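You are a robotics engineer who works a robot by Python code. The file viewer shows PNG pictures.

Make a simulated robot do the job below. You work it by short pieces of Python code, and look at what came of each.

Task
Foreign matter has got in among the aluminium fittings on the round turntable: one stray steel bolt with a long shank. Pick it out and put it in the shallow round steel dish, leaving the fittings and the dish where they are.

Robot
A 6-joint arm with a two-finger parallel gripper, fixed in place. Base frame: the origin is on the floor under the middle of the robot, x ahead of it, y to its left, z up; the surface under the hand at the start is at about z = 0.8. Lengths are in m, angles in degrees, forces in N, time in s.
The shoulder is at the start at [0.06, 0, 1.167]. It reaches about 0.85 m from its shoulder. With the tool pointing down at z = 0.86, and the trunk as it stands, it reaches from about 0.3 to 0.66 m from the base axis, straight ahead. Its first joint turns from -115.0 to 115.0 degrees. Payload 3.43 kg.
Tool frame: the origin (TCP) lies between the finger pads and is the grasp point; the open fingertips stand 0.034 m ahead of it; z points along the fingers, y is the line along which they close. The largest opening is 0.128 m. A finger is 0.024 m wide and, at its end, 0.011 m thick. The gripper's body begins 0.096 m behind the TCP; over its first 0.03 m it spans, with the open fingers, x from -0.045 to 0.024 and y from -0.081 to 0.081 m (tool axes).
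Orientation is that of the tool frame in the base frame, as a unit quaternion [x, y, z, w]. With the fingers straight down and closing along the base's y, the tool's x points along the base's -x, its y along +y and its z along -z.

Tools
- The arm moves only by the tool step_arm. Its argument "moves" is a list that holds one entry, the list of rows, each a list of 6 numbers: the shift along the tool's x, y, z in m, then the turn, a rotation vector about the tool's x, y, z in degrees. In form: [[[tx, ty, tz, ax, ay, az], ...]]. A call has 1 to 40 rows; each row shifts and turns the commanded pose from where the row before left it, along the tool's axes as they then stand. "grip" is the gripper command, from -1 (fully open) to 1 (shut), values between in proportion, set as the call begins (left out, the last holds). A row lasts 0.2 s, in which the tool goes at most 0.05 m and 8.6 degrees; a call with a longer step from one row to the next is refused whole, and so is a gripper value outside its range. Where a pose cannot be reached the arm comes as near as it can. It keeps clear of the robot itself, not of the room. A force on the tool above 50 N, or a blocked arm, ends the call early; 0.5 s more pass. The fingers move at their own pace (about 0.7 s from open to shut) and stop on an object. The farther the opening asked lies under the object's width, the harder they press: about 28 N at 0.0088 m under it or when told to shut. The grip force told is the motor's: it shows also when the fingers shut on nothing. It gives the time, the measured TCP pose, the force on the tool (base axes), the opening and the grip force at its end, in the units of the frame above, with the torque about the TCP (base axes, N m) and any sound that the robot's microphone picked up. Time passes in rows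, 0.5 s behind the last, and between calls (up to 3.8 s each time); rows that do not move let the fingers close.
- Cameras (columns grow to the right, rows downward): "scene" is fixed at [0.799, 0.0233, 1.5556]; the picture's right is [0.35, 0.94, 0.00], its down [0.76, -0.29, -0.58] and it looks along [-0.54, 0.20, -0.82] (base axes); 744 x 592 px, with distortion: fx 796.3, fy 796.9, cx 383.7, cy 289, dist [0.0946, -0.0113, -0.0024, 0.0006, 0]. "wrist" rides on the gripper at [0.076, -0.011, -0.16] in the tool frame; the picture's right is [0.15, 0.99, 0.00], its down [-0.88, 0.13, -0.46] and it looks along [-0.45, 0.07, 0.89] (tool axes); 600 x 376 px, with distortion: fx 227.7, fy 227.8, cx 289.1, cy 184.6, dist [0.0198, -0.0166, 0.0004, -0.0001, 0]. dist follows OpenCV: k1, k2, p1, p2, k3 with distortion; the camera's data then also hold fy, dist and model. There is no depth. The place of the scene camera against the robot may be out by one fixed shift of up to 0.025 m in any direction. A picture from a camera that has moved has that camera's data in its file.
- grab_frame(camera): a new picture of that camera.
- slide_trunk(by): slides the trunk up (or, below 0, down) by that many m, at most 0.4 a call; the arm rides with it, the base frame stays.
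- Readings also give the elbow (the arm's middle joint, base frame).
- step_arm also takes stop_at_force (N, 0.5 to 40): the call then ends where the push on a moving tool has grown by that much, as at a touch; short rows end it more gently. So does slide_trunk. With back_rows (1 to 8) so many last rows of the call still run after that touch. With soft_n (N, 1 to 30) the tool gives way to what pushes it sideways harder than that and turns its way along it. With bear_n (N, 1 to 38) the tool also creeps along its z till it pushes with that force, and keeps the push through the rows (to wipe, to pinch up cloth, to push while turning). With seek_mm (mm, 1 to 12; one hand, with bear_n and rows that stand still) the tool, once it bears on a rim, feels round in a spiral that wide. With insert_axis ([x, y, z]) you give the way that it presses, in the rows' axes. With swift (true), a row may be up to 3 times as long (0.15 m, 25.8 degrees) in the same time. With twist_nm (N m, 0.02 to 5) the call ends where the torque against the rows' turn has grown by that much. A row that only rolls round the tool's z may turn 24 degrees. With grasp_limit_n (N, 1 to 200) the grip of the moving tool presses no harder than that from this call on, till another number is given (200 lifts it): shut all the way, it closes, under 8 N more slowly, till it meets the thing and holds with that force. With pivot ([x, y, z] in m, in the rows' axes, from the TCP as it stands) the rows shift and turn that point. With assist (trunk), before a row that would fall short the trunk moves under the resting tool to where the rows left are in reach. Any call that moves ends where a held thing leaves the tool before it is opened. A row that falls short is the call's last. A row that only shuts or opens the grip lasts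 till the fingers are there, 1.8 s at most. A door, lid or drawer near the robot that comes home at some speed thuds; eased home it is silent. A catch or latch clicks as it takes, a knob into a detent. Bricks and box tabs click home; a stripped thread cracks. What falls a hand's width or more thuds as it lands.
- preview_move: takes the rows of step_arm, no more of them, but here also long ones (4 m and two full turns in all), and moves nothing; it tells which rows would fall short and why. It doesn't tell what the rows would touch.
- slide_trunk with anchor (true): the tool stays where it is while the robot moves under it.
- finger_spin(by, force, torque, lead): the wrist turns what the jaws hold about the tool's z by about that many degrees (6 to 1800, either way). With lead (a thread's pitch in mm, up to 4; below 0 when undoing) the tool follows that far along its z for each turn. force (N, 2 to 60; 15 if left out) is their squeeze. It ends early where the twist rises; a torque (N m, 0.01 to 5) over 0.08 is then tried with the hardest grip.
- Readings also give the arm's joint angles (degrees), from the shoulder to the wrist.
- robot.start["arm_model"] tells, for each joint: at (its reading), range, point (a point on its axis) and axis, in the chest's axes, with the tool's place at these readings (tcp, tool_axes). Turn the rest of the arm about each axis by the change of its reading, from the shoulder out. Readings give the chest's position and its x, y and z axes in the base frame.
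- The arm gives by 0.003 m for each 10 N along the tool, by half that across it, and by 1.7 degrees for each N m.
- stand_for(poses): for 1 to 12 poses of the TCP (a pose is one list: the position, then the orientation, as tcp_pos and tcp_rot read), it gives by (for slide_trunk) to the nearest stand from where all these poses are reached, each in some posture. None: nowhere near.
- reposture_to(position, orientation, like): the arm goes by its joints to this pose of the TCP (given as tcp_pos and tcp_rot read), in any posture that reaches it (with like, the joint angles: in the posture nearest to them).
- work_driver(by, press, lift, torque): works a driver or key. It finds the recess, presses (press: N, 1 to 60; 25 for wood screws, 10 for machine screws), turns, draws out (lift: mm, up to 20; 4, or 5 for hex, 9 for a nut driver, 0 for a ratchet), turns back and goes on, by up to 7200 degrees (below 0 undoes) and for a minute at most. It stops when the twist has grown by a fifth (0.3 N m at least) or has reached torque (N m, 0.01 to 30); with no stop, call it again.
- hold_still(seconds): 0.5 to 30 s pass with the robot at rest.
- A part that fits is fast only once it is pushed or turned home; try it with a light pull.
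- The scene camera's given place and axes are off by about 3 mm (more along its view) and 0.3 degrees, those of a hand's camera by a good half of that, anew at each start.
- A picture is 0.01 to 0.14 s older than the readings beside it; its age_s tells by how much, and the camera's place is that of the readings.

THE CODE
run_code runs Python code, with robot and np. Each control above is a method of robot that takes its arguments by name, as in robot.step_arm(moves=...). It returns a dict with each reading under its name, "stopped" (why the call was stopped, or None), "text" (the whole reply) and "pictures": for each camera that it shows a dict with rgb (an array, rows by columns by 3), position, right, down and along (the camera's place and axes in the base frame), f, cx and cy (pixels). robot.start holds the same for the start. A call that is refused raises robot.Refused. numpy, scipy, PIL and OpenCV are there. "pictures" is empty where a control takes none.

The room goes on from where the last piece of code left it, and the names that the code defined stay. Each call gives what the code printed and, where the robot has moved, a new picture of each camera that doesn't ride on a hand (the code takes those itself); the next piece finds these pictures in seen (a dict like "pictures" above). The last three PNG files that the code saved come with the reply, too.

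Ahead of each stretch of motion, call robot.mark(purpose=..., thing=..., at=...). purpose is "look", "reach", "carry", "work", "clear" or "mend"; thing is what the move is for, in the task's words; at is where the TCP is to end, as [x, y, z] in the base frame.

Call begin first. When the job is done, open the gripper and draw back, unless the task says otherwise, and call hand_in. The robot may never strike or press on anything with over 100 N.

Request:
begin()

```text
The code runs in /workdir/runs/start0.
time: 0.0
tcp_pos: [0.2674, 0.2146, 1.0692]
tcp_rot: [0.0, 1.0, 0.0, 0.0]
force: [-0.1, -0.1, 0.2]
torque: [-0.02, 0.01, 0.02]
grip_width: 0.1279
finger_force: 0.1
joint angles: [-45.9, -1.1, 0.0, 126.1, 0.0, 55.0, 45.9]
elbow: [0.0808, 0.0213, 1.4627]
trunk travel left (down, up): [-0.847, 0.143]
chest position: [0.0008, -0.0006, 1.167]
chest axes: [[1.0, 0.0, 0.0], [0.0, 1.0, 0.0], [0.0, 0.0, 1.0]]
at 0 s; pictures: scene
```

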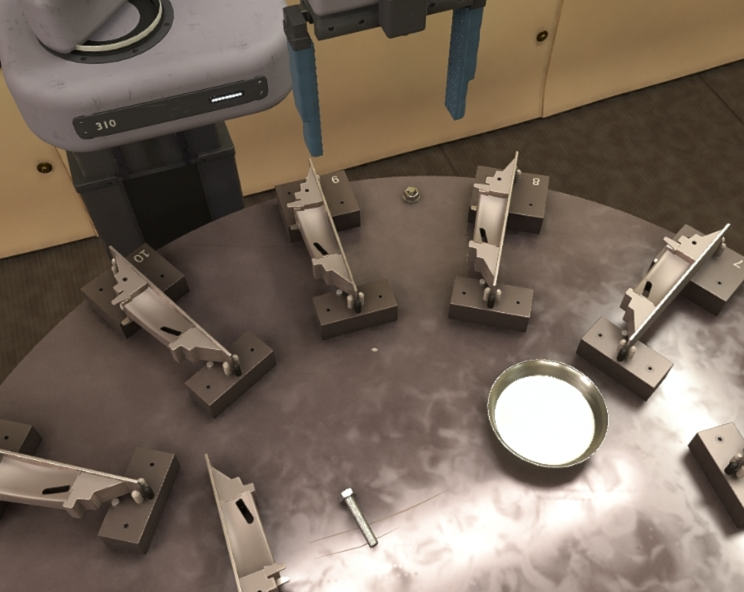

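```python
import cv2
from PIL import Image
print(robot.start.keys())
s=robot.start['pictures']['scene']
print({k:v for k,v in s.items() if k!='rgb'})
w=robot.grab_frame(camera='wrist')['pictures']['wrist']
print({k:v for k,v in w.items() if k!='rgb'})
Image.fromarray(w['rgb']).resize((1200,752),Image.LANCZOS).save('w0.png')
Image.fromarray(s['rgb']).resize((1488,1184),Image.LANCZOS).save('s0.png')
Image.fromarray(s['rgb'][470:570,310:410]).resize((1000,1000),Image.BICUBIC).save('s0c.png')
print(robot.start['arm_model'])
```

```text
dict_keys(['stopped', 'text', 'time', 'tcp_pos', 'tcp_rot', 'force', 'torque', 'grip_width', 'finger_force', 'joint angles', 'elbow', 'trunk travel left (down, up)', 'chest position', 'chest axes', 'pictures', 'arm_model'])
{'position': array([0.799 , 0.0233, 1.5556]), 'right': array([0.3539, 0.9353, 0.    ]), 'down': array([ 0.7627, -0.2887, -0.5787]), 'along': array([-0.5413,  0.2048, -0.8155]), 'f': 796.3, 'cx': 383.7, 'cy': 289.0, 'fy': 796.9, 'dist': array([ 0.0946, -0.0113, -0.0024,  0.0006,  0.    ]), 'model': 'radial', 'age_s': 0.097}
{'position': array([0.1913, 0.2022, 1.2285]), 'right': array([-1.470e-01,  9.891e-01,  4.000e-04]), 'down': array([0.8797, 0.1306, 0.4572]), 'along': array([ 0.4521,  0.0674, -0.8894]), 'f': 227.7, 'cx': 289.1, 'cy': 184.6, 'fy': 227.8, 'dist': array([ 0.0198, -0.0166,  0.0004, -0.0001,  0.    ]), 'model': 'radial', 'age_s': 0.112}
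{'at': [-45.91, -1.12, 0.0, 126.08, 0.0, 55.04, 45.91], 'range': [[-112.0, 112.0], [-18.0, 155.0], [0.0, 0.0], [2.0, 147.0], [-164.0, 164.0], [-115.0, 115.0], [-172.0, 172.0]], 'point': [[0.06, 0.0, -0.1], [0.06, 0.0, 0.0], [0.0588, -0.0012, 0.0891], [0.0803, 0.021, 0.2976], [0.1495, 0.0924, 0.2707], [0.267, 0.2137, 0.1527], [0.267, 0.2137, 0.0827]], 'axis': [[0.0, 0.0, -1.0], [-0.7183, 0.6958, 0.0], [0.0, 0.0, 0.0], [-0.7183, 0.6958, 0.0], [0.5702, 0.5886, -0.573], [-0.7183, 0.6958, 0.0], [0.0001, 0.0, -1.0]], 'slides': [False, False, False, False, False, False, False], 'tcp': [0.267, 0.2137, -0.0983], 'tool_axes': [[-1.0, -0.0001, -0.0001], [-0.0001, 1.0, 0.0], [0.0001, 0.0, -1.0]]}
at 0 s; pictures: w0.png, s0.png, s0c.png
```

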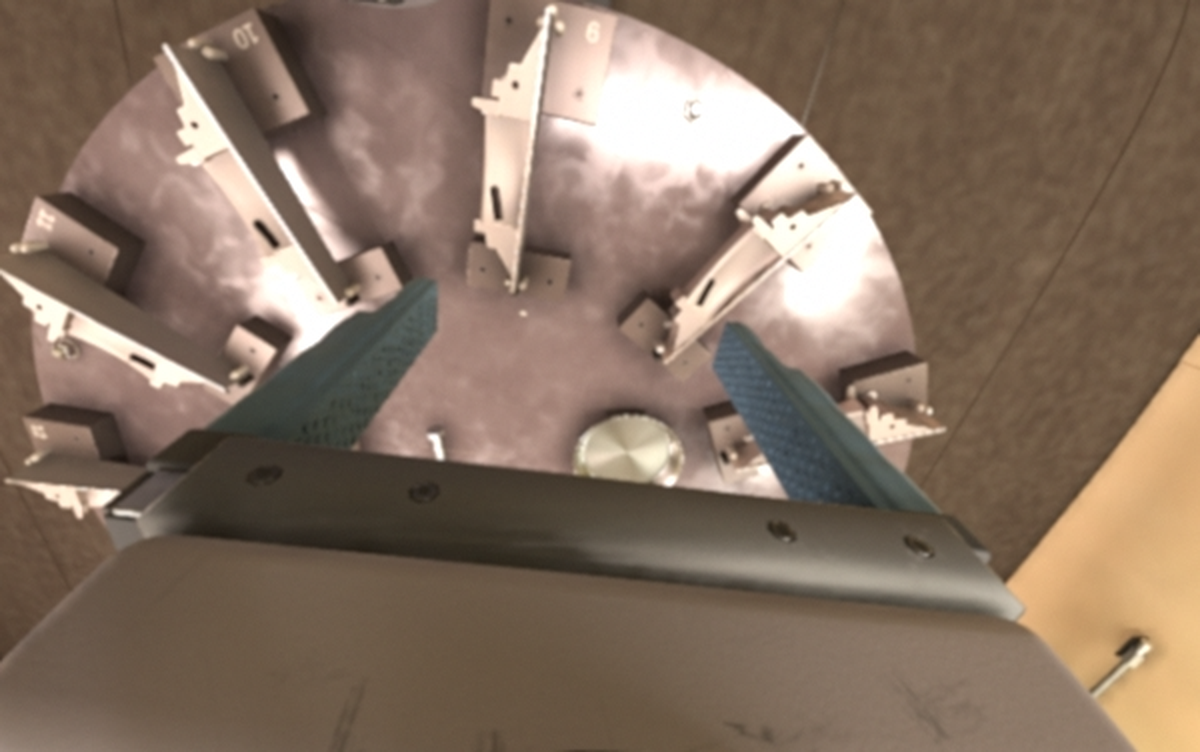

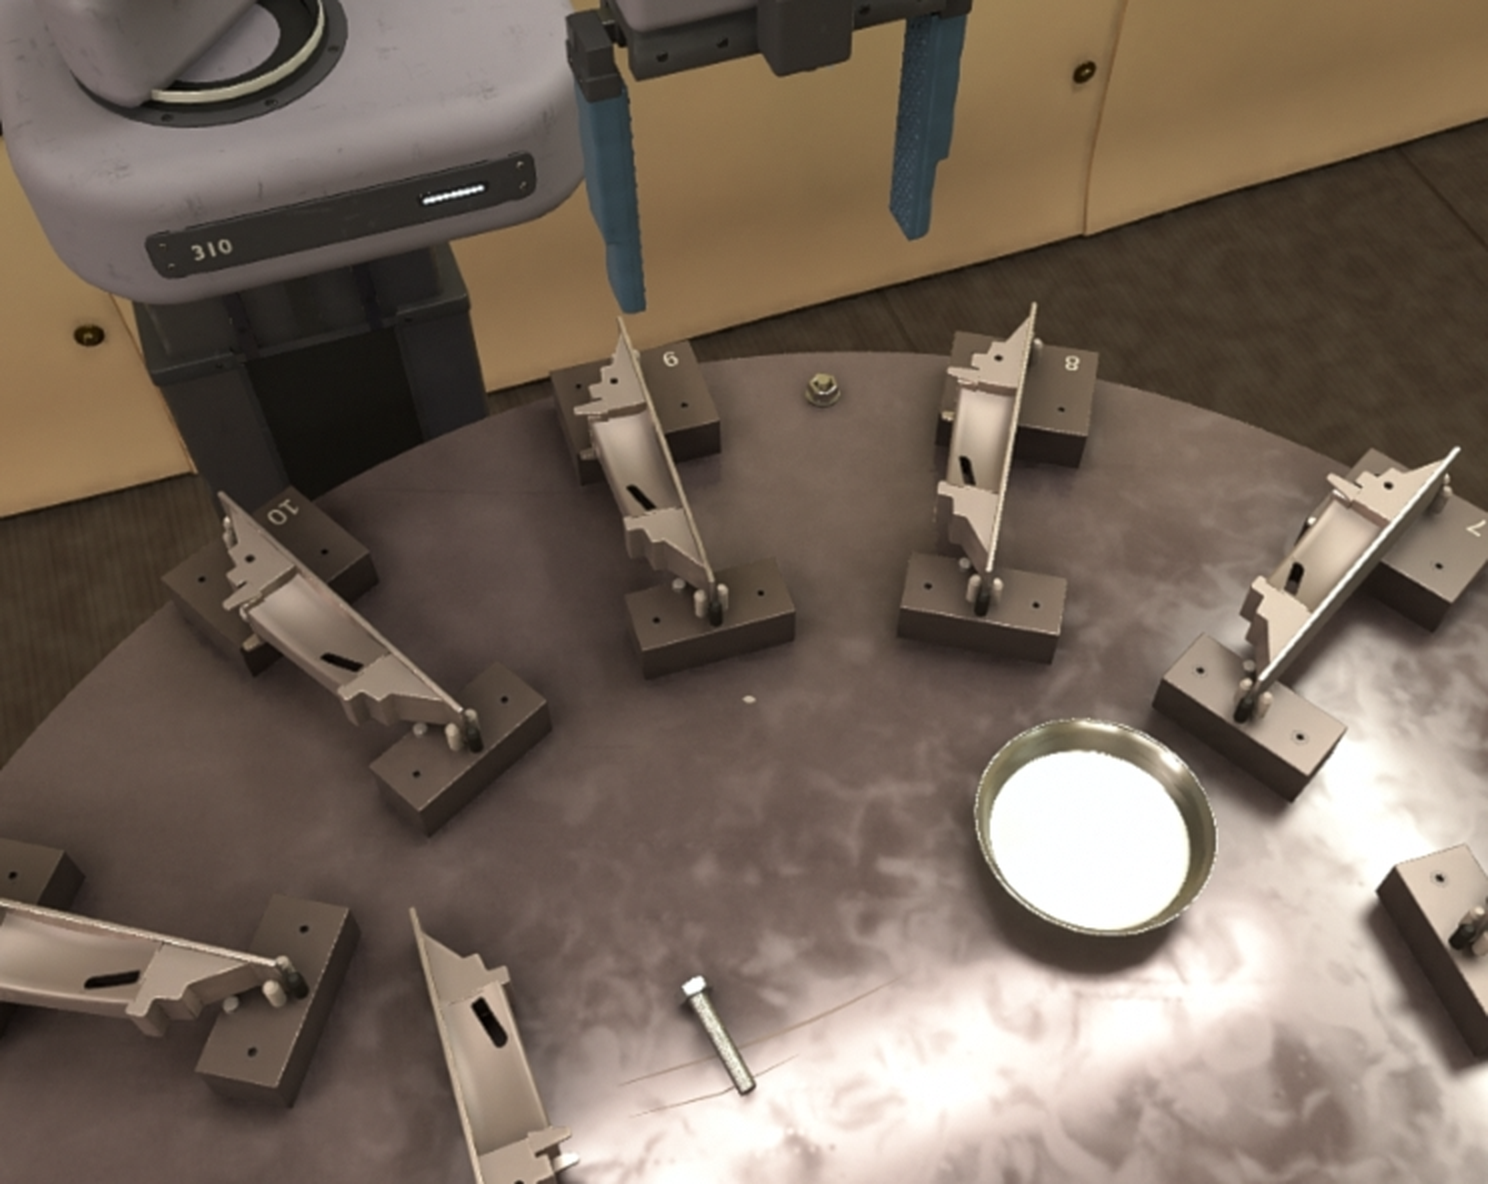

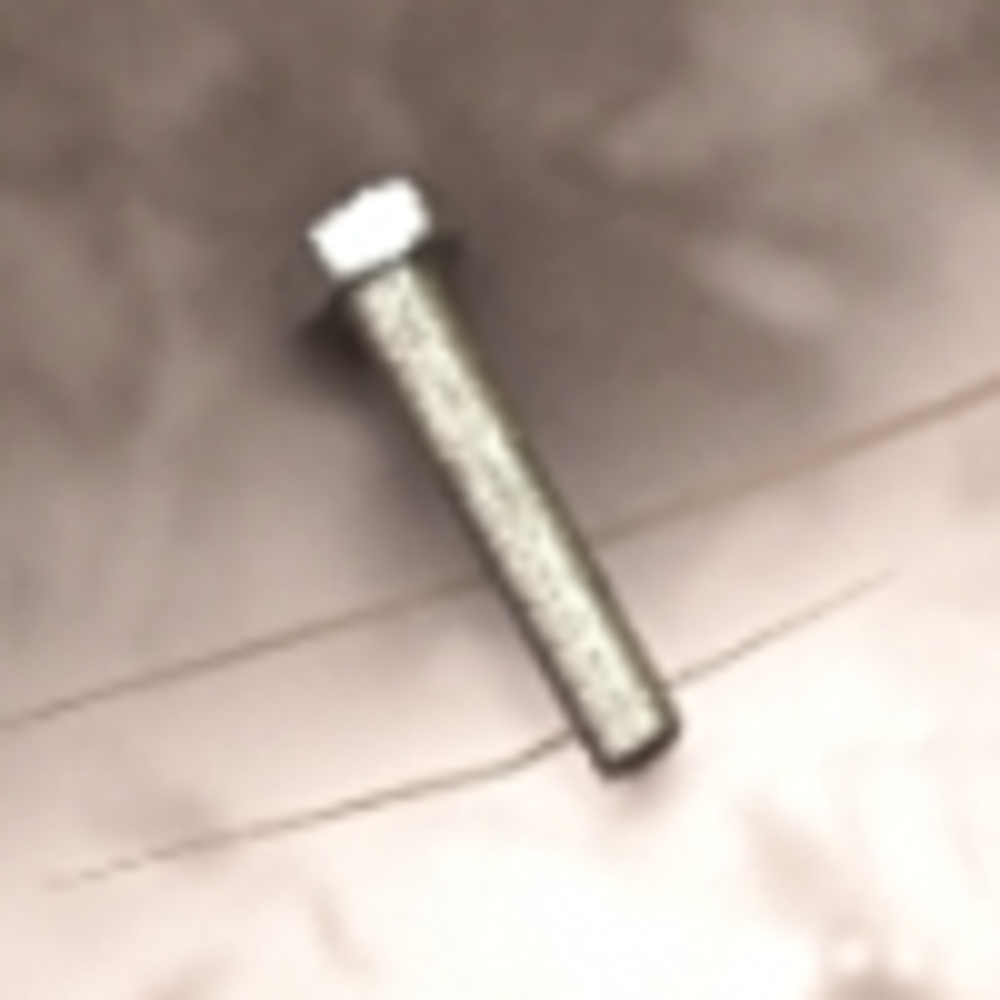

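```python
from scipy.spatial.transform import Rotation as Rot
def KD(c): return np.array([[c['f'],0,c['cx']],[0,c['fy'],c['cy']],[0,0,1.]]), np.array(c['dist'])
def RM(c):
    M=np.stack([c['right'],c['down'],c['along']],1)
    u,_,vt=np.linalg.svd(M); return u@vt
def ray(c,uv):
    K,D=KD(c); p=cv2.undistortPoints(np.array([[uv]],float),K,D)[0,0]
    d=RM(c)@np.array([p[0],p[1],1]); return d/np.linalg.norm(d)
def onz(c,uv,z,sh=np.zeros(3)):
    d=ray(c,uv); o=c['position']+sh; return o+d*(z-o[2])/d[2]
def proj(c,P,sh=np.zeros(3)):
    K,D=KD(c); q=(np.atleast_2d(P)-c['position']-sh)@RM(c)
    return cv2.projectPoints(q,np.zeros(3),np.zeros(3),K,D)[0][:,0]
def tri(obs):
    A=np.zeros((3,3));b=np.zeros(3)
    for o,d in obs:
        M=np.eye(3)-np.outer(d,d);A+=M;b+=M@o
    P=np.linalg.solve(A,b)
    return P,[np.linalg.norm(np.cross(P-o,d)) for o,d in obs]
def crop(c,x0,y0,x1,y1,k,name):
    Image.fromarray(c['rgb'][y0:y1,x0:x1]).resize(((x1-x0)*k,(y1-y0)*k),Image.BICUBIC).save(name)
crop(w,190,0,400,250,5,'a.png')
crop(s,270,90,560,370,4,'b.png')
tcp=np.array(robot.start['tcp_pos'])
for sy in(-1,1):
  for dx in (-.012,.012):
    for dy in (0.064,0.075):
        P=tcp+[dx,sy*dy,-.034]; print(P,proj(s,P),proj(w,P))
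```

```text
[0.2554 0.1506 1.0352] [[304.89027627 127.28992069]] [[219.13324262 139.83968331]]
[0.2554 0.1396 1.0352] [[293.54639535 130.2067044 ]] [[206.19295434 137.97865128]]
[0.2794 0.1506 1.0352] [[312.85417036 144.63515506]] [[218.94174145 165.32277469]]
[0.2794 0.1396 1.0352] [[301.34636064 147.65795617]] [[206.681358   163.66517448]]
[0.2554 0.2786 1.0352] [[431.99621456  94.0611686 ]] [[362.26261055 160.24309102]]
[0.2554 0.2896 1.0352] [[442.54868607  91.25770232]] [[374.04642144 161.90713722]]
[0.2794 0.2786 1.0352] [[441.761544   110.26170113]] [[354.86478816 183.67589688]]
[0.2794 0.2896 1.0352] [[452.46183361 107.36652427]] [[366.07801868 185.18778928]]
at 0 s; pictures: a.png, b.png
```

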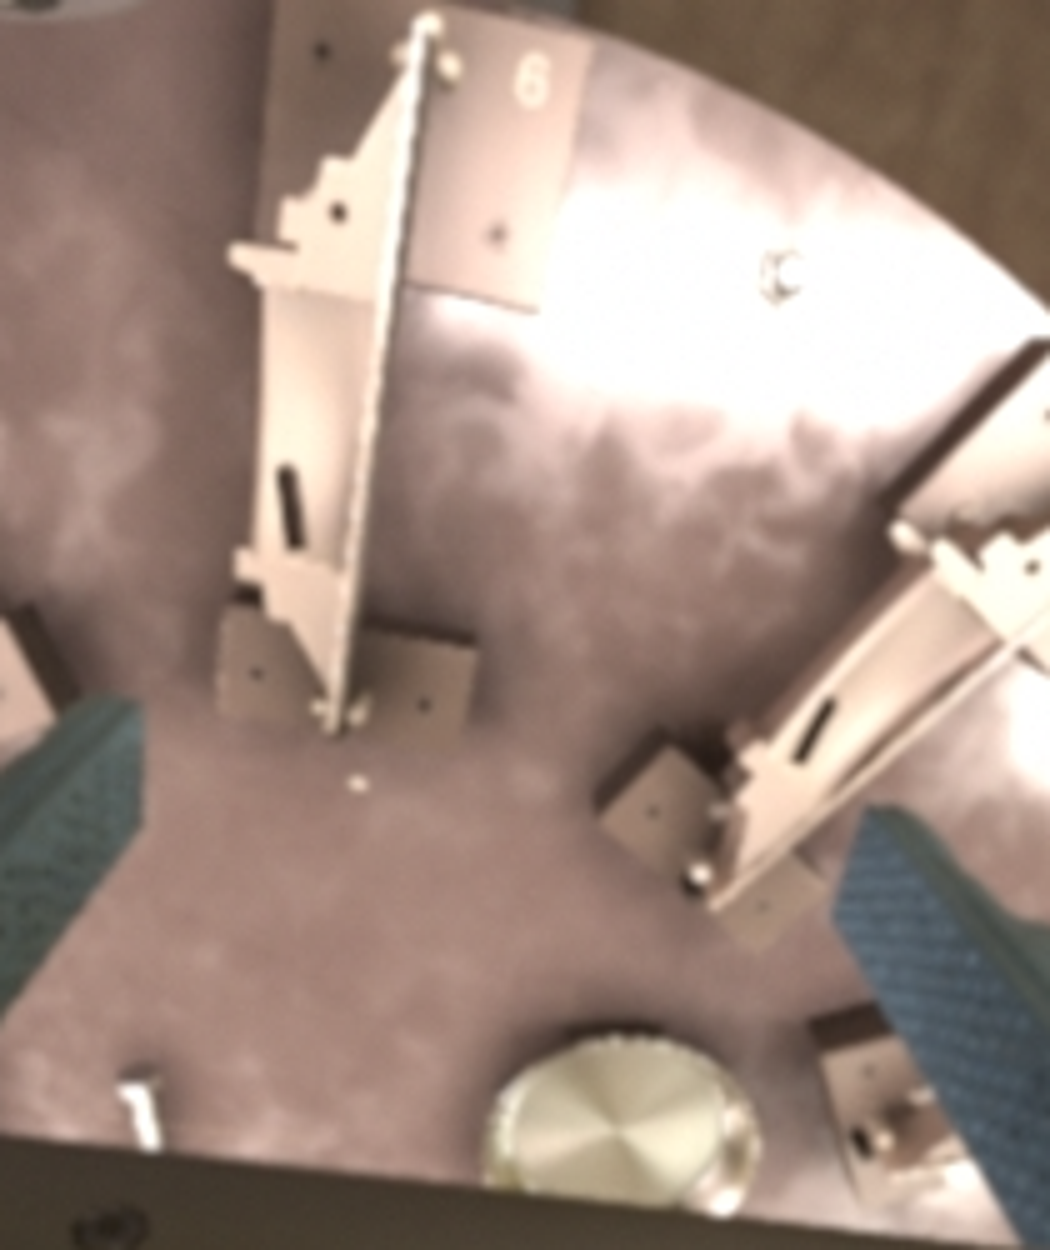

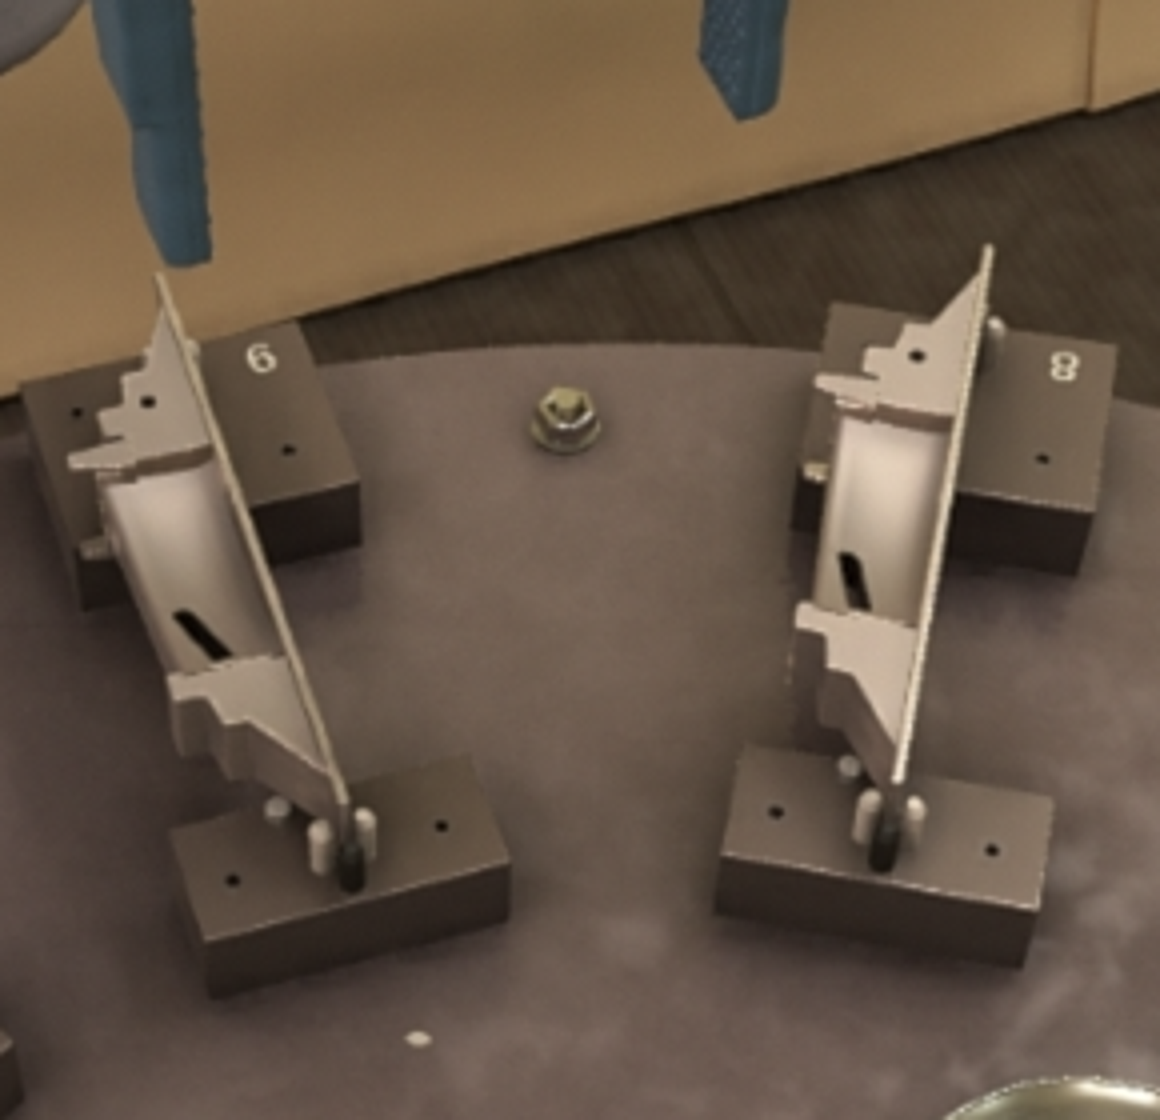

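```python
from scipy.optimize import least_squares
B=lambda x,y:(270+x/4-.5,90+y/4-.5)
A=lambda x,y:(190+x/5-.5,y/5-.5)
fing=[(tcp+[.012,-.075,-.034],B(168,267)),(tcp+[.012,-.064,-.034],B(212,260)),(tcp+[.012,.064,-.034],B(739,121)),(tcp+[.012,.075,-.034],B(777,111)),(tcp+[-.012,.064,-.034],B(699,57))]
pairs={'speck':(B(418,1039),A(358,782)),'h9a':(B(233,880),A(257,673)),'h9b':(B(441,826),A(424,704)),'h9c':(B(289,450),A(497,235)),'h9d':(B(77,412),A(322,50)),
'f9':(B(148,402),A(338,212)),'h8a':(B(776,812),A(654,811)),'h8b':(B(992,850),A(762,906)),'f8':(B(917,356),A(1032,567)),'n9':(B(261,358),A(532,82)),'head':((346.5,492.3),A(137,1088))}
def res(x):
    sh=x[:3]; r=[]
    for P,uv in fing: r+=list(proj(s,P,sh)[0]-uv)
    for k,(a,b) in pairs.items():
        P,_=tri([(s['position']+sh,ray(s,a)),(w['position'],ray(w,b))])
        r+=list(proj(s,P,sh)[0]-a)+list(proj(w,P)[0]-b)
    return np.array(r)
o=least_squares(res,np.zeros(3)); sh=o.x; print(sh,np.linalg.norm(sh),np.round(o.fun,1))
for k,(a,b) in pairs.items():
    print(k,*tri([(s['position']+sh,ray(s,a)),(w['position'],ray(w,b))]))
for z in (.8,.805):
  print(onz(s,(346,491),z+.008,sh),onz(s,(373.5,544.5),z+.004,sh))
```

```text
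[-0.0176638  -0.00406249 -0.00232097] 0.018272950620136202 [-0.1  1.6  0.5  0.3 -0.9 -0.2  0.4 -0.7 -1.  -0.8  0.3 -0.  -0.2 -0.1
  0.2  0.  -0.1 -0.   0.  -0.  -0.  -0.  -0.3  0.   0.2  0.1 -0.1 -0.
  0.1  0.1 -0.2 -0.   0.2  0.1  0.5 -0.2 -0.3 -0.1  0.4 -0.2 -0.2 -0.1
  0.2 -0.1 -0.2 -0.  -0.1 -0.   0.1  0.1  1.2 -0.  -0.5 -0.2]
speck [0.35377296 0.16996351 0.80015311] [np.float64(0.000349455005488773), np.float64(0.0003494550054887779)]
h9a [0.30669852 0.13378936 0.83198665] [np.float64(0.0001882550069279263), np.float64(0.0001882550069279859)]
h9b [0.30937014 0.19317709 0.8311569 ] [np.float64(3.023368899450617e-05), np.float64(3.0233688994436445e-05)]
h9c [0.16456518 0.19834784 0.83161031] [np.float64(0.00030945323042877703), np.float64(0.0003094532304287633)]
h9d [0.12797129 0.14333243 0.83199465] [np.float64(0.0001625241156816499), np.float64(0.00016252411568161456)]
f9 [0.16841427 0.15632923 0.87287633] [np.float64(0.00024186628014956262), np.float64(0.00024186628014960212)]
h8a [0.33737616 0.28239339 0.83049053] [np.float64(0.0005874159856634922), np.float64(0.0005874159856635529)]
h8b [0.36995709 0.33230269 0.8305507 ] [np.float64(0.00046283071770042834), np.float64(0.00046283071770044303)]
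f8 [0.22859417 0.37128143 0.87060411] [np.float64(0.0002275311456253858), np.float64(0.00022753114562515373)]
n9 [0.12650235 0.20257405 0.83190352] [np.float64(0.00015877675212167328), np.float64(0.00015877675212175408)]
head [0.50294607 0.08767521 0.81620732] [np.float64(0.0011316149755106924), np.float64(0.0011316149755107112)]
[0.49808573 0.08732319 0.808     ] [0.55424563 0.09491279 0.804     ]
[0.49998603 0.08686641 0.813     ] [0.55576102 0.0944078  0.809     ]
at 0 s; pictures: none, as the robot has not moved
```

```python
crop(s,470,345,625,485,7,'a.png')
for uv in [(206,454),(254,486),(286,566),(288,580)]:
    print(onz(s,uv,.83,sh))
rimS=[(487.5,410),(608.3,414),(540,359),(552,467),(503,375),(590,378),(592,450),(505,448)]
for z in (.815,.82,.825,.83):
    P=np.array([onz(s,uv,z,sh) for uv in rimS])[:,:2]
    o=least_squares(lambda x:np.linalg.norm(P-x[:2],axis=1)-x[2],[.5,.3,.06]); 
    Q=np.array([onz(w,A(*uv),z) for uv in [(484,1160),(760,1145),(620,1033),(520,1075),(720,1070),(740,1200)]])[:,:2]
    o2=least_squares(lambda x:np.linalg.norm(Q-x[:2],axis=1)-x[2],[.5,.3,.06]); print(z,o.x,o2.x)
def yawR(deg): return Rot.from_euler('z',deg,degrees=True)*Rot.from_quat([0,1,0,0])
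cmd={'p':tcp.copy(),'R':Rot.from_quat(robot.start['tcp_rot'])}
def rows_for(ps,Rs):
    p,R=cmd['p'],cmd['R']; rows=[]
    for q,S in zip(ps,Rs):
        rows.append([float(v) for v in list(R.inv().apply(q-p))+list((R.inv()*S).as_rotvec(degrees=True))]); p,R=q,S
    return rows
def bez(ctrl,R1,n):
    from math import comb
    C=np.array([cmd['p']]+[np.array(c,float) for c in ctrl]); m=len(C)-1
    t=np.linspace(0,1,400); Bz=sum(comb(m,i)*((t**i)*((1-t)**(m-i)))[:,None]*C[i] for i in range(m+1))
    L=np.r_[0,np.cumsum(np.linalg.norm(np.diff(Bz,axis=0),axis=1))]
    u=np.arange(1,n+1)/n; u=u*u*(3-2*u)
    ps=np.stack([np.interp(u*L[-1],L,Bz[:,k]) for k in range(3)],1)
    dv=(cmd['R'].inv()*R1).as_rotvec()
    return ps,[cmd['R']*Rot.from_rotvec(dv*a) for a in u]
def go(ps,Rs,**kw):
    r=robot.step_arm(moves=[rows_for(ps,Rs)],**kw)
    if r['stopped']: cmd['p']=np.array(r['tcp_pos']); cmd['R']=Rot.from_quat(r['tcp_rot'])
    else: cmd['p']=np.array(ps[-1]); cmd['R']=Rs[-1]
    print(r['text']); return r
ps,Rs=bez([[.52,.0903,1.04],[.52,.0903,.885]],yawR(7.7),13)
print(np.round(ps,3)); print(np.linalg.norm(np.array(rows_for(ps,Rs))[:,:3],axis=1))
print(robot.preview_move(moves=[rows_for(list(ps)+[np.array([.52,.0903,.835]),np.array([.52,.0903,.9]),np.array([.49,.3,.9]),np.array([.49,.3,.838])],Rs+[Rs[-1]]*4)])['text'])
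```

```text
[ 0.42320346 -0.02862362  0.83      ]
[0.47086538 0.00601954 0.83      ]
[0.55203912 0.01339891 0.83      ]
[0.56408508 0.0116892  0.83      ]
0.815 [0.49259336 0.3068207  0.06033908] [0.50797124 0.30572314 0.06269242]
0.82 [0.49454887 0.30487304 0.05993043] [0.50414208 0.30447135 0.06193435]
0.825 [0.49650439 0.30292539 0.05952178] [0.50031293 0.30321956 0.06117628]
0.83 [0.4984599  0.30097773 0.05911314] [0.49648376 0.30196777 0.0604182 ]
[[0.273 0.212 1.069]
 [0.288 0.204 1.066]
 [0.312 0.193 1.063]
 [0.342 0.178 1.057]
 [0.375 0.162 1.048]
 [0.411 0.144 1.034]
 [0.445 0.127 1.016]
 [0.476 0.112 0.993]
 [0.499 0.101 0.964]
 [0.513 0.094 0.934]
 [0.518 0.091 0.909]
 [0.52  0.09  0.891]
 [0.52  0.09  0.885]]
[0.00623871 0.01736701 0.02647135 0.03355114 0.03860518 0.04163087
 0.04262323 0.04157722 0.03850798 0.03346268 0.02643084 0.01735793
 0.00623836]
every row is in reach
at 0 s; pictures: scene, a.png
```

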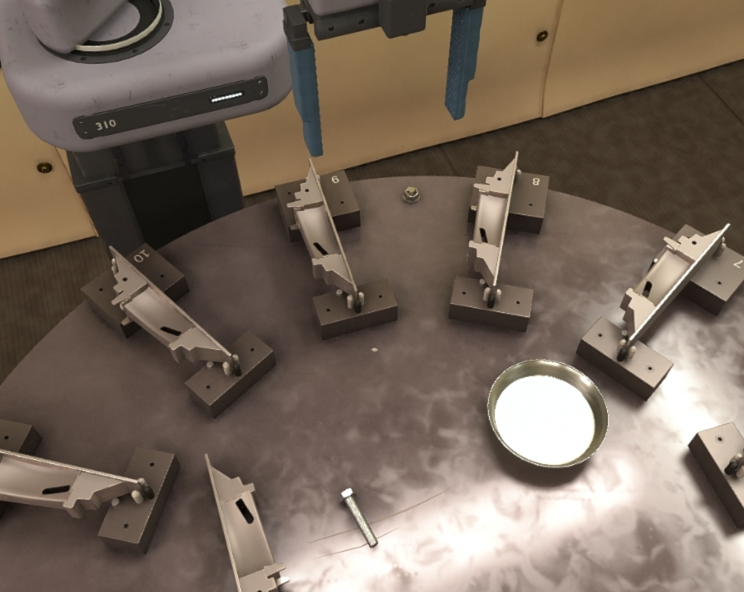

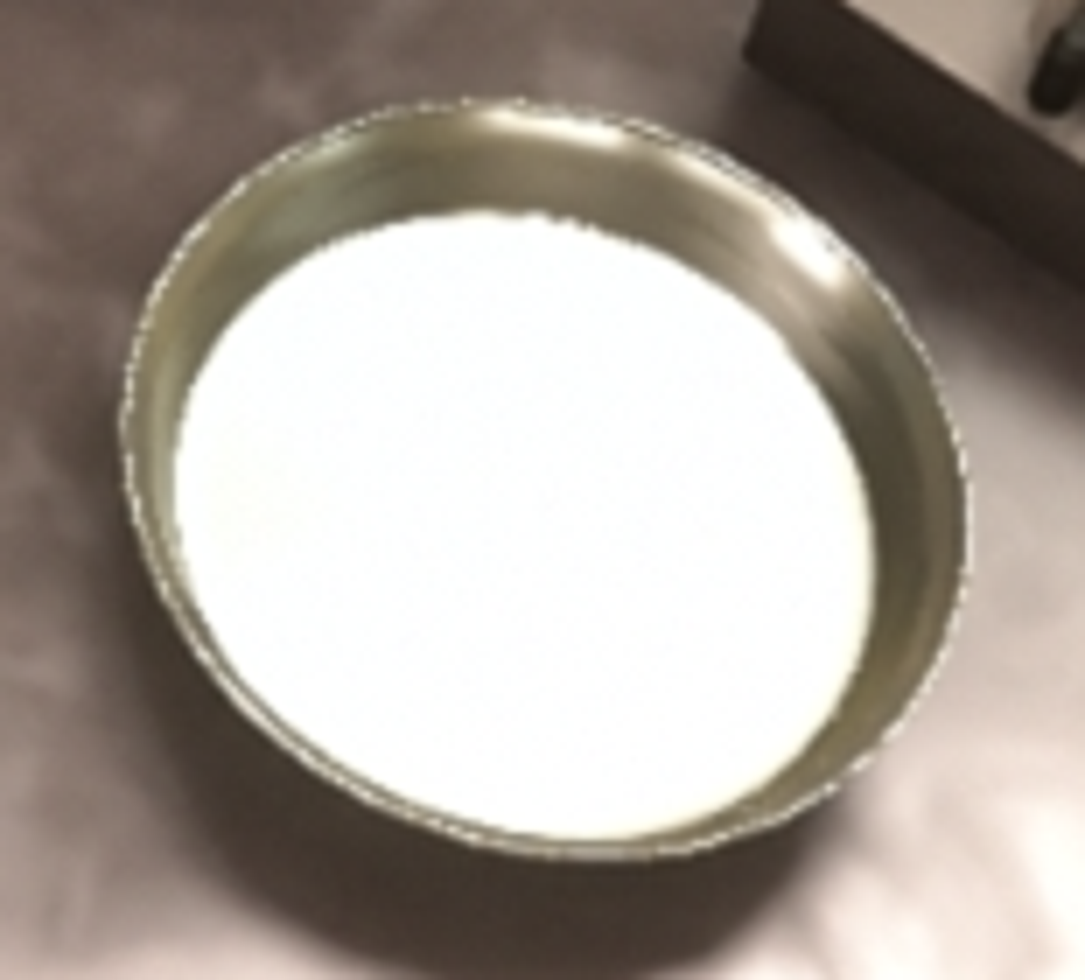

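```python
robot.mark(purpose='reach',thing='stray steel bolt',at=[.521,.0904,.836])
r=go(ps,Rs,grip=0.375)
w1=robot.grab_frame(camera='wrist')['pictures']['wrist']
Image.fromarray(w1['rgb']).resize((1200,752),Image.LANCZOS).save('w1.png')
crop(w1,230,90,360,220,8,'a.png')
print(proj(w1,[[0.49808573,0.08732319,0.808],[0.55424563,0.09491279,0.804]]))
```

```text
time: 3.0
tcp_pos: [0.5193, 0.0906, 0.8855]
tcp_rot: [-0.069, 0.998, -0.001, 0.0]
force: [-0.8, 0.0, 0.9]
torque: [0.01, -0.04, -0.01]
grip_width: 0.0403
finger_force: 0.0
joint angles: [-11.2, 47.6, 0.0, 91.4, -0.4, 41.0, 3.6]
elbow: [0.2977, 0.0471, 1.3418]
joints allow a turn about the tool's z of: [170.0, -170.0]
trunk travel left (down, up): [-0.847, 0.143]
chest position: [0.0007, -0.0006, 1.167]
chest axes: [[1.0, 0.0, 0.0001], [0.0, 1.0, 0.0], [-0.0001, 0.0, 1.0]]
[[293.5272568  127.42198625]
 [285.78072575 174.90196751]]
at 3 s; pictures: scene, w1.png, a.png
```

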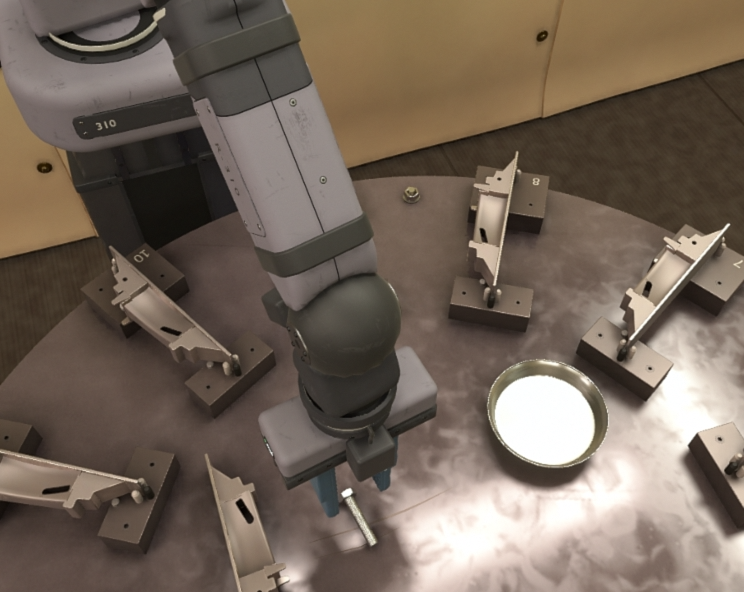

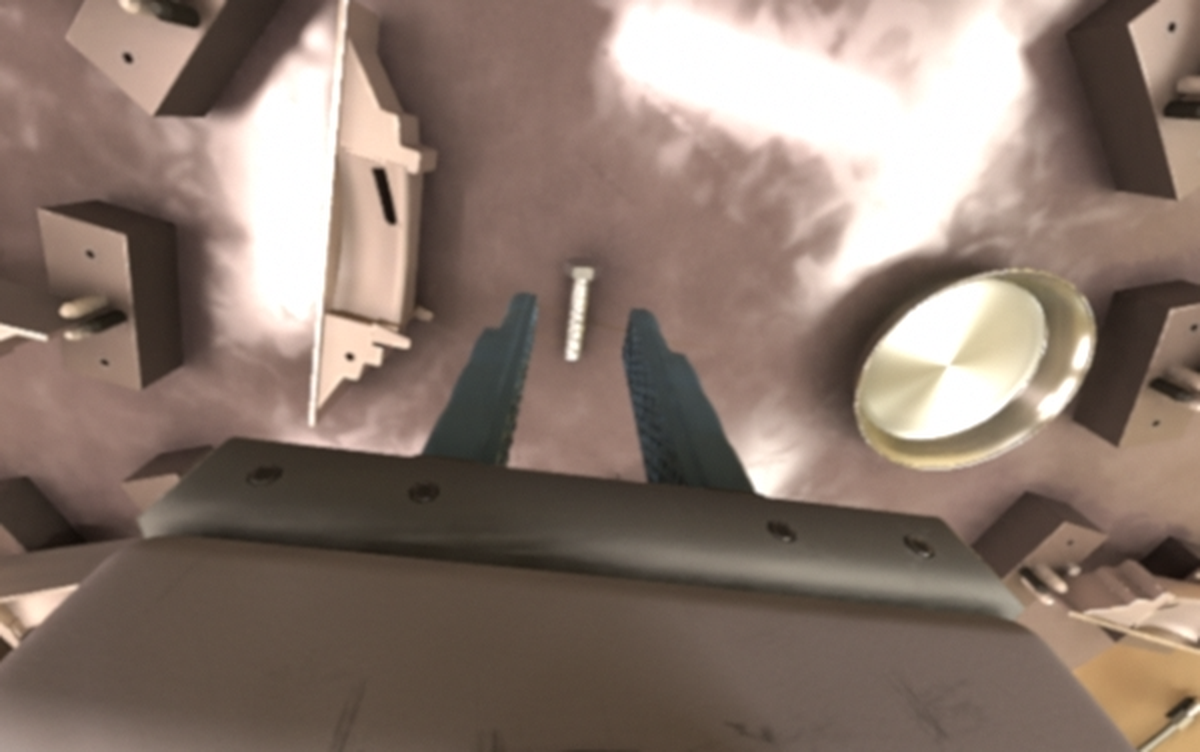

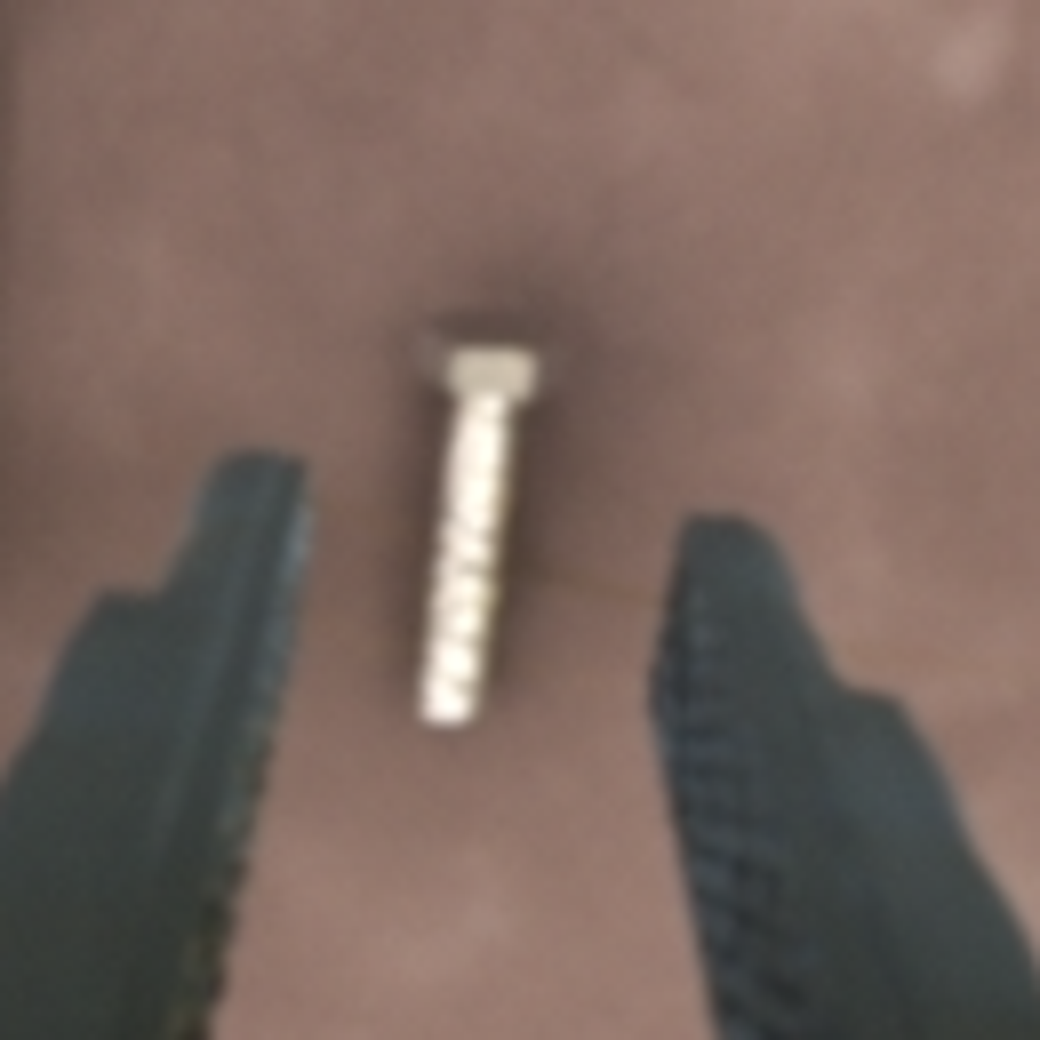

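```python
C=lambda x,y:(230+x/8-.5,90+y/8-.5)
s1=seen['scene']
hS=(310+37.0-.5,470+22.7-.5); hW=C(493,372); eS=(310+63.5-.5,470+74.5-.5); eW=C(447,725)
print('head top',tri([(s['position']+sh,ray(s,hS)),(w1['position'],ray(w1,hW))]), tri([(w['position'],ray(w,A(137,1088))),(w1['position'],ray(w1,hW))]))
print('end top',tri([(s['position']+sh,ray(s,eS)),(w1['position'],ray(w1,eW))]))
for z in (.8,.803):
    a=onz(w1,hW,z+.015);b=onz(w1,eW,z+.009);print(a,b,np.degrees(np.arctan2(*(b-a)[[1,0]])))
t1=np.array(r['tcp_pos']);R1=Rot.from_quat(r['tcp_rot'])
for sy in(-1,1):
  for dx in (-.012,.012):
    for dy in (0.02015,.031):
        P=t1+R1.apply([dx,sy*dy,.034]); print(sy,dx,dy,(proj(s1,P,sh)[0]+.5-[300,450])*10,(proj(w1,P)[0]+.5-[230,90])*8)
crop(s1,300,450,410,560,10,'a.png')
crop(w1,410,115,570,250,7,'b.png')
print('dish floor',tri([(w['position'],ray(w,A(615,1133))),(w1['position'],ray(w1,(950/2-.5,367/2-.5)))]))
```

```text
head top (array([0.50416665, 0.08634862, 0.82063674]), [np.float64(0.00011910432530551834), np.float64(0.00011910432530556237)]) (array([0.50661073, 0.08735523, 0.81160817]), [np.float64(0.00018978407489304784), np.float64(0.00018978407489310203)])
end top (array([0.55644767, 0.09446054, 0.81334106]), [np.float64(0.0007614270962263172), np.float64(0.0007614270962263324)])
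[0.50562057 0.08692563 0.815     ] [0.55852899 0.09573184 0.809     ] 9.449826799975938
[0.50484917 0.08668212 0.818     ] [0.55710657 0.0953829  0.812     ] 9.452939801773175
-1 -0.012 0.02015 [418.07793386 654.20054047] [303.74948901 651.810155  ]
-1 -0.012 0.031 [309.18374253 712.26335704] [210.42481346 639.18442482]
-1 0.012 0.02015 [299.31559196 425.47938596] [326.14883973 454.17936672]
-1 0.012 0.031 [191.81805544 481.45005298] [227.82328639 440.11139525]
1 -0.012 0.02015 [813.75648657 443.88593615] [644.69916738 697.89647525]
1 -0.012 0.031 [918.03894954 388.63225199] [735.11356566 710.10708701]
1 0.012 0.02015 [690.02283357 222.59511585] [685.0832697  505.30822361]
1 0.012 0.031 [793.02042606 169.25544225] [780.20009359 518.79731802]
dish floor (array([0.49927345, 0.30169288, 0.81311136]), [np.float64(0.0002488428844235238), np.float64(0.0002488428844233989)])
at 3 s; pictures: a.png, b.png
```

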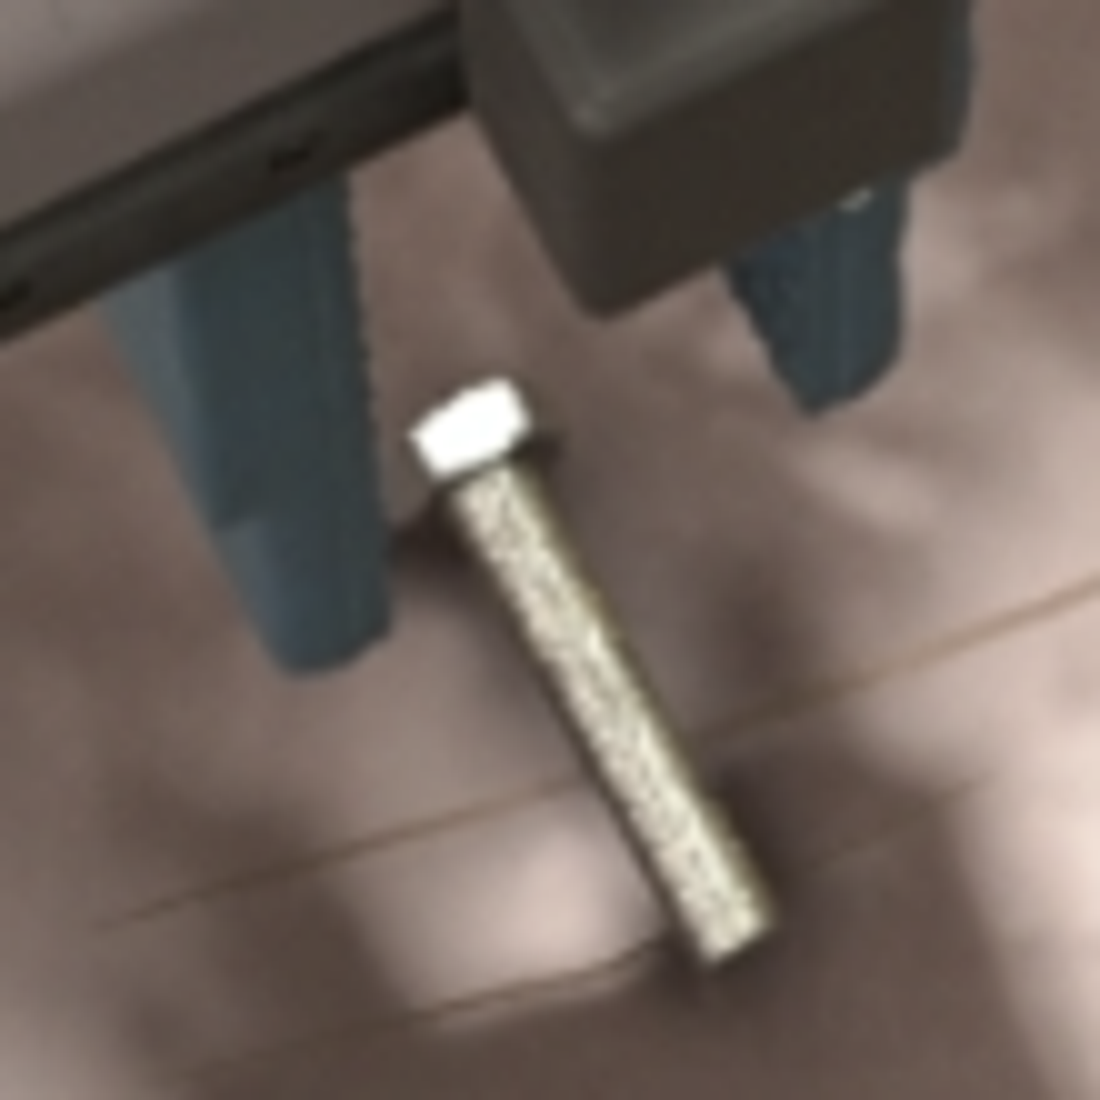

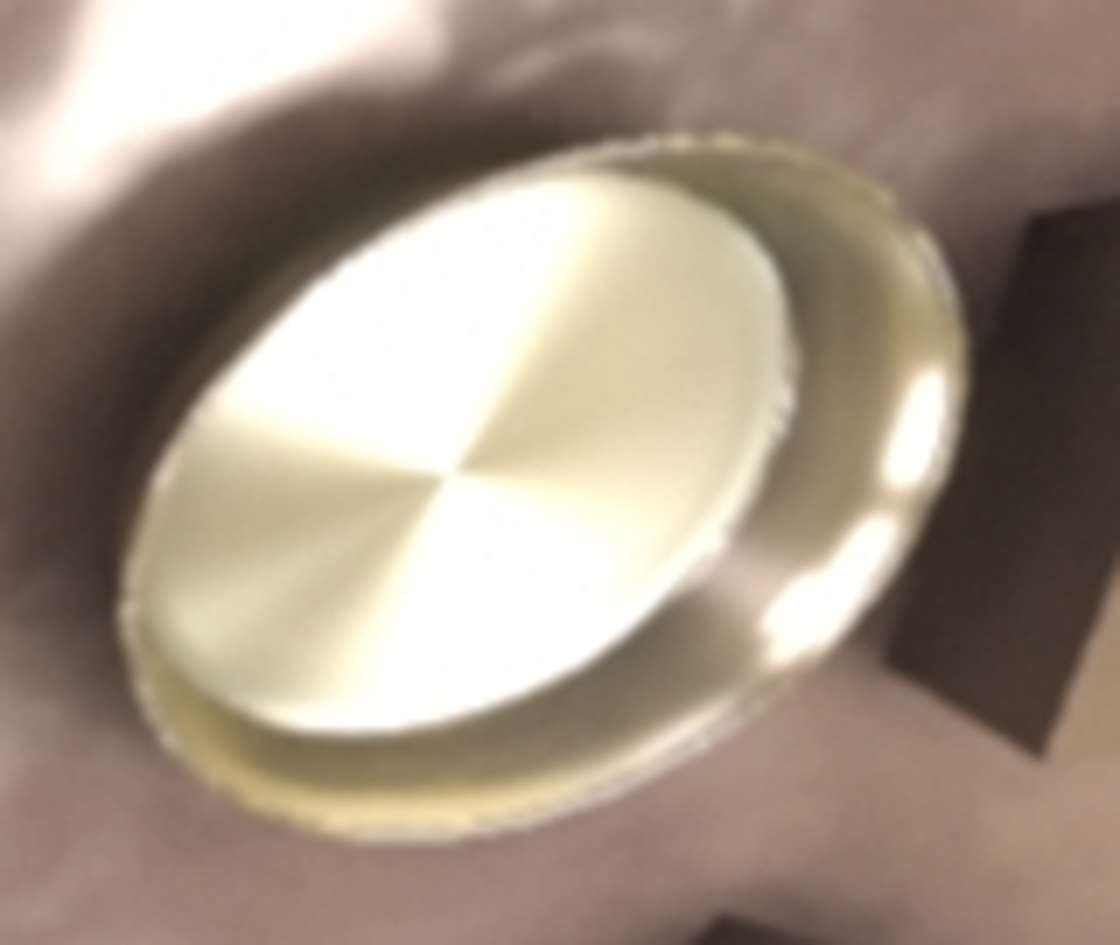

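```python
G=np.array([.527,.0903,.8355])
robot.mark(purpose='reach',thing='stray steel bolt',at=G.tolist())
ps,Rs=bez([G+[0,0,.035],G],yawR(9.0),8)
r=go(ps,Rs,stop_at_force=4)
w2=robot.grab_frame(camera='wrist')['pictures']['wrist']
crop(w2,230,90,360,220,8,'a.png')
```

```text
time: 5.4
tcp_pos: [0.5249, 0.0893, 0.851]
tcp_rot: [-0.073, 0.997, -0.002, 0.0]
force: [-0.3, -1.6, 0.9]
torque: [0.03, 0.0, -0.02]
grip_width: 0.0403
finger_force: 0.1
joint angles: [-11.1, 53.0, 0.0, 88.5, -0.3, 38.5, 2.9]
elbow: [0.3133, 0.0494, 1.3172]
joints allow a turn about the tool's z of: [170.0, -170.0]
trunk travel left (down, up): [-0.847, 0.143]
chest position: [0.0006, -0.0007, 1.167]
chest axes: [[1.0, 0.0, 0.0002], [0.0, 1.0, 0.0001], [-0.0002, -0.0001, 1.0]]
stopped in row 6: the force on the tool changed by as much as was asked; the commanded pose now lies on the row's line, as far along as the tool got
at 5 s; pictures: scene, a.png
```

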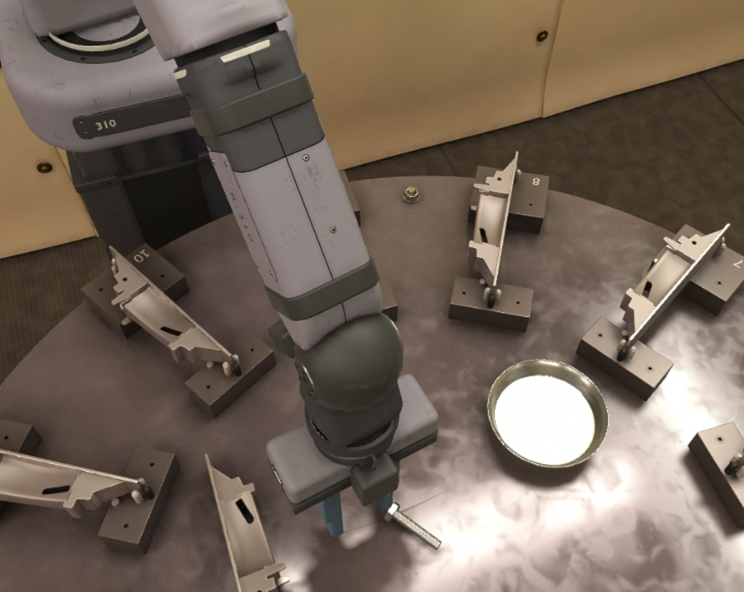

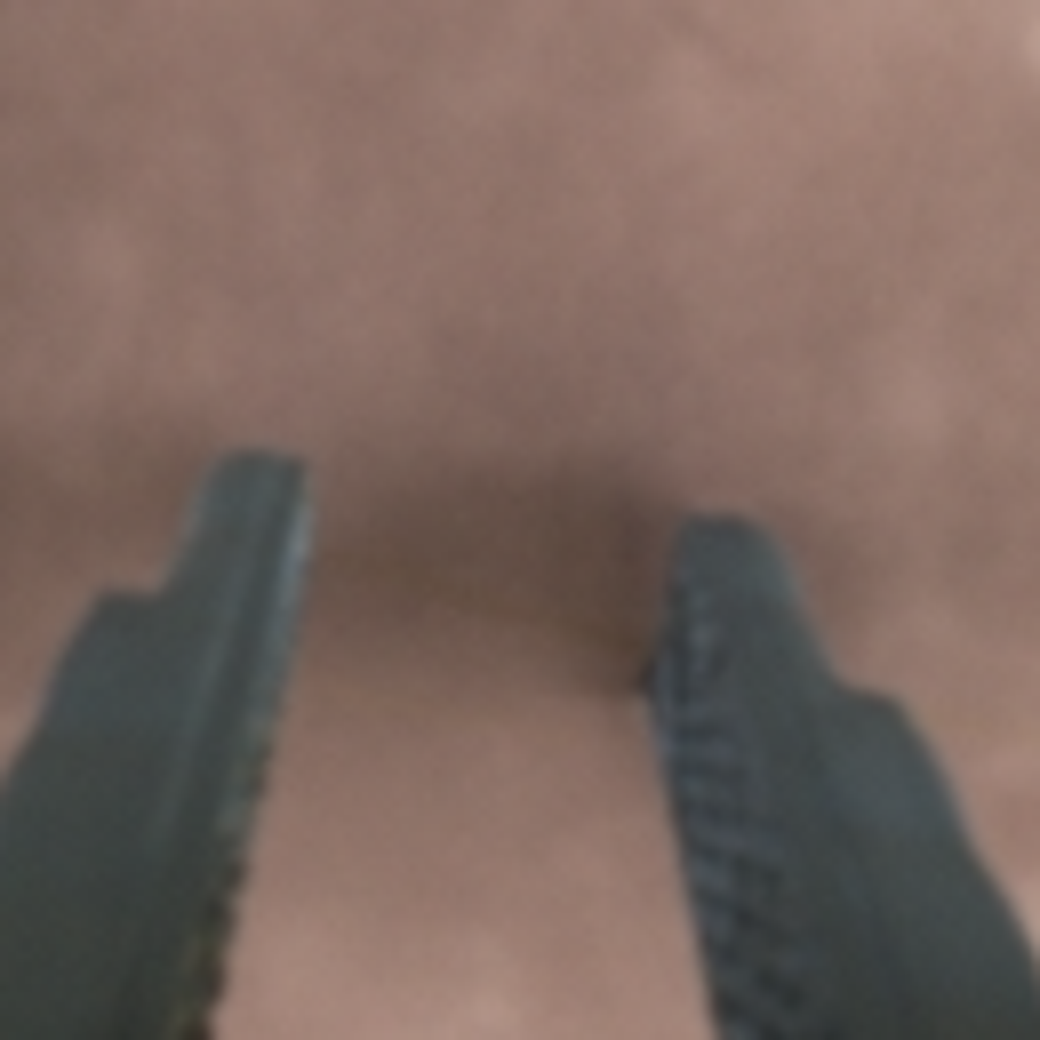

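```python
s2=seen['scene']
s3=robot.grab_frame(camera='scene')['pictures']['scene']
crop(s2,360,470,460,570,10,'a.png')
crop(s3,360,470,460,570,10,'b.png')
Image.fromarray(w2['rgb']).resize((1200,752),Image.LANCZOS).save('w1.png')
```

```text
at 5 s; pictures: a.png, b.png, w1.png
```

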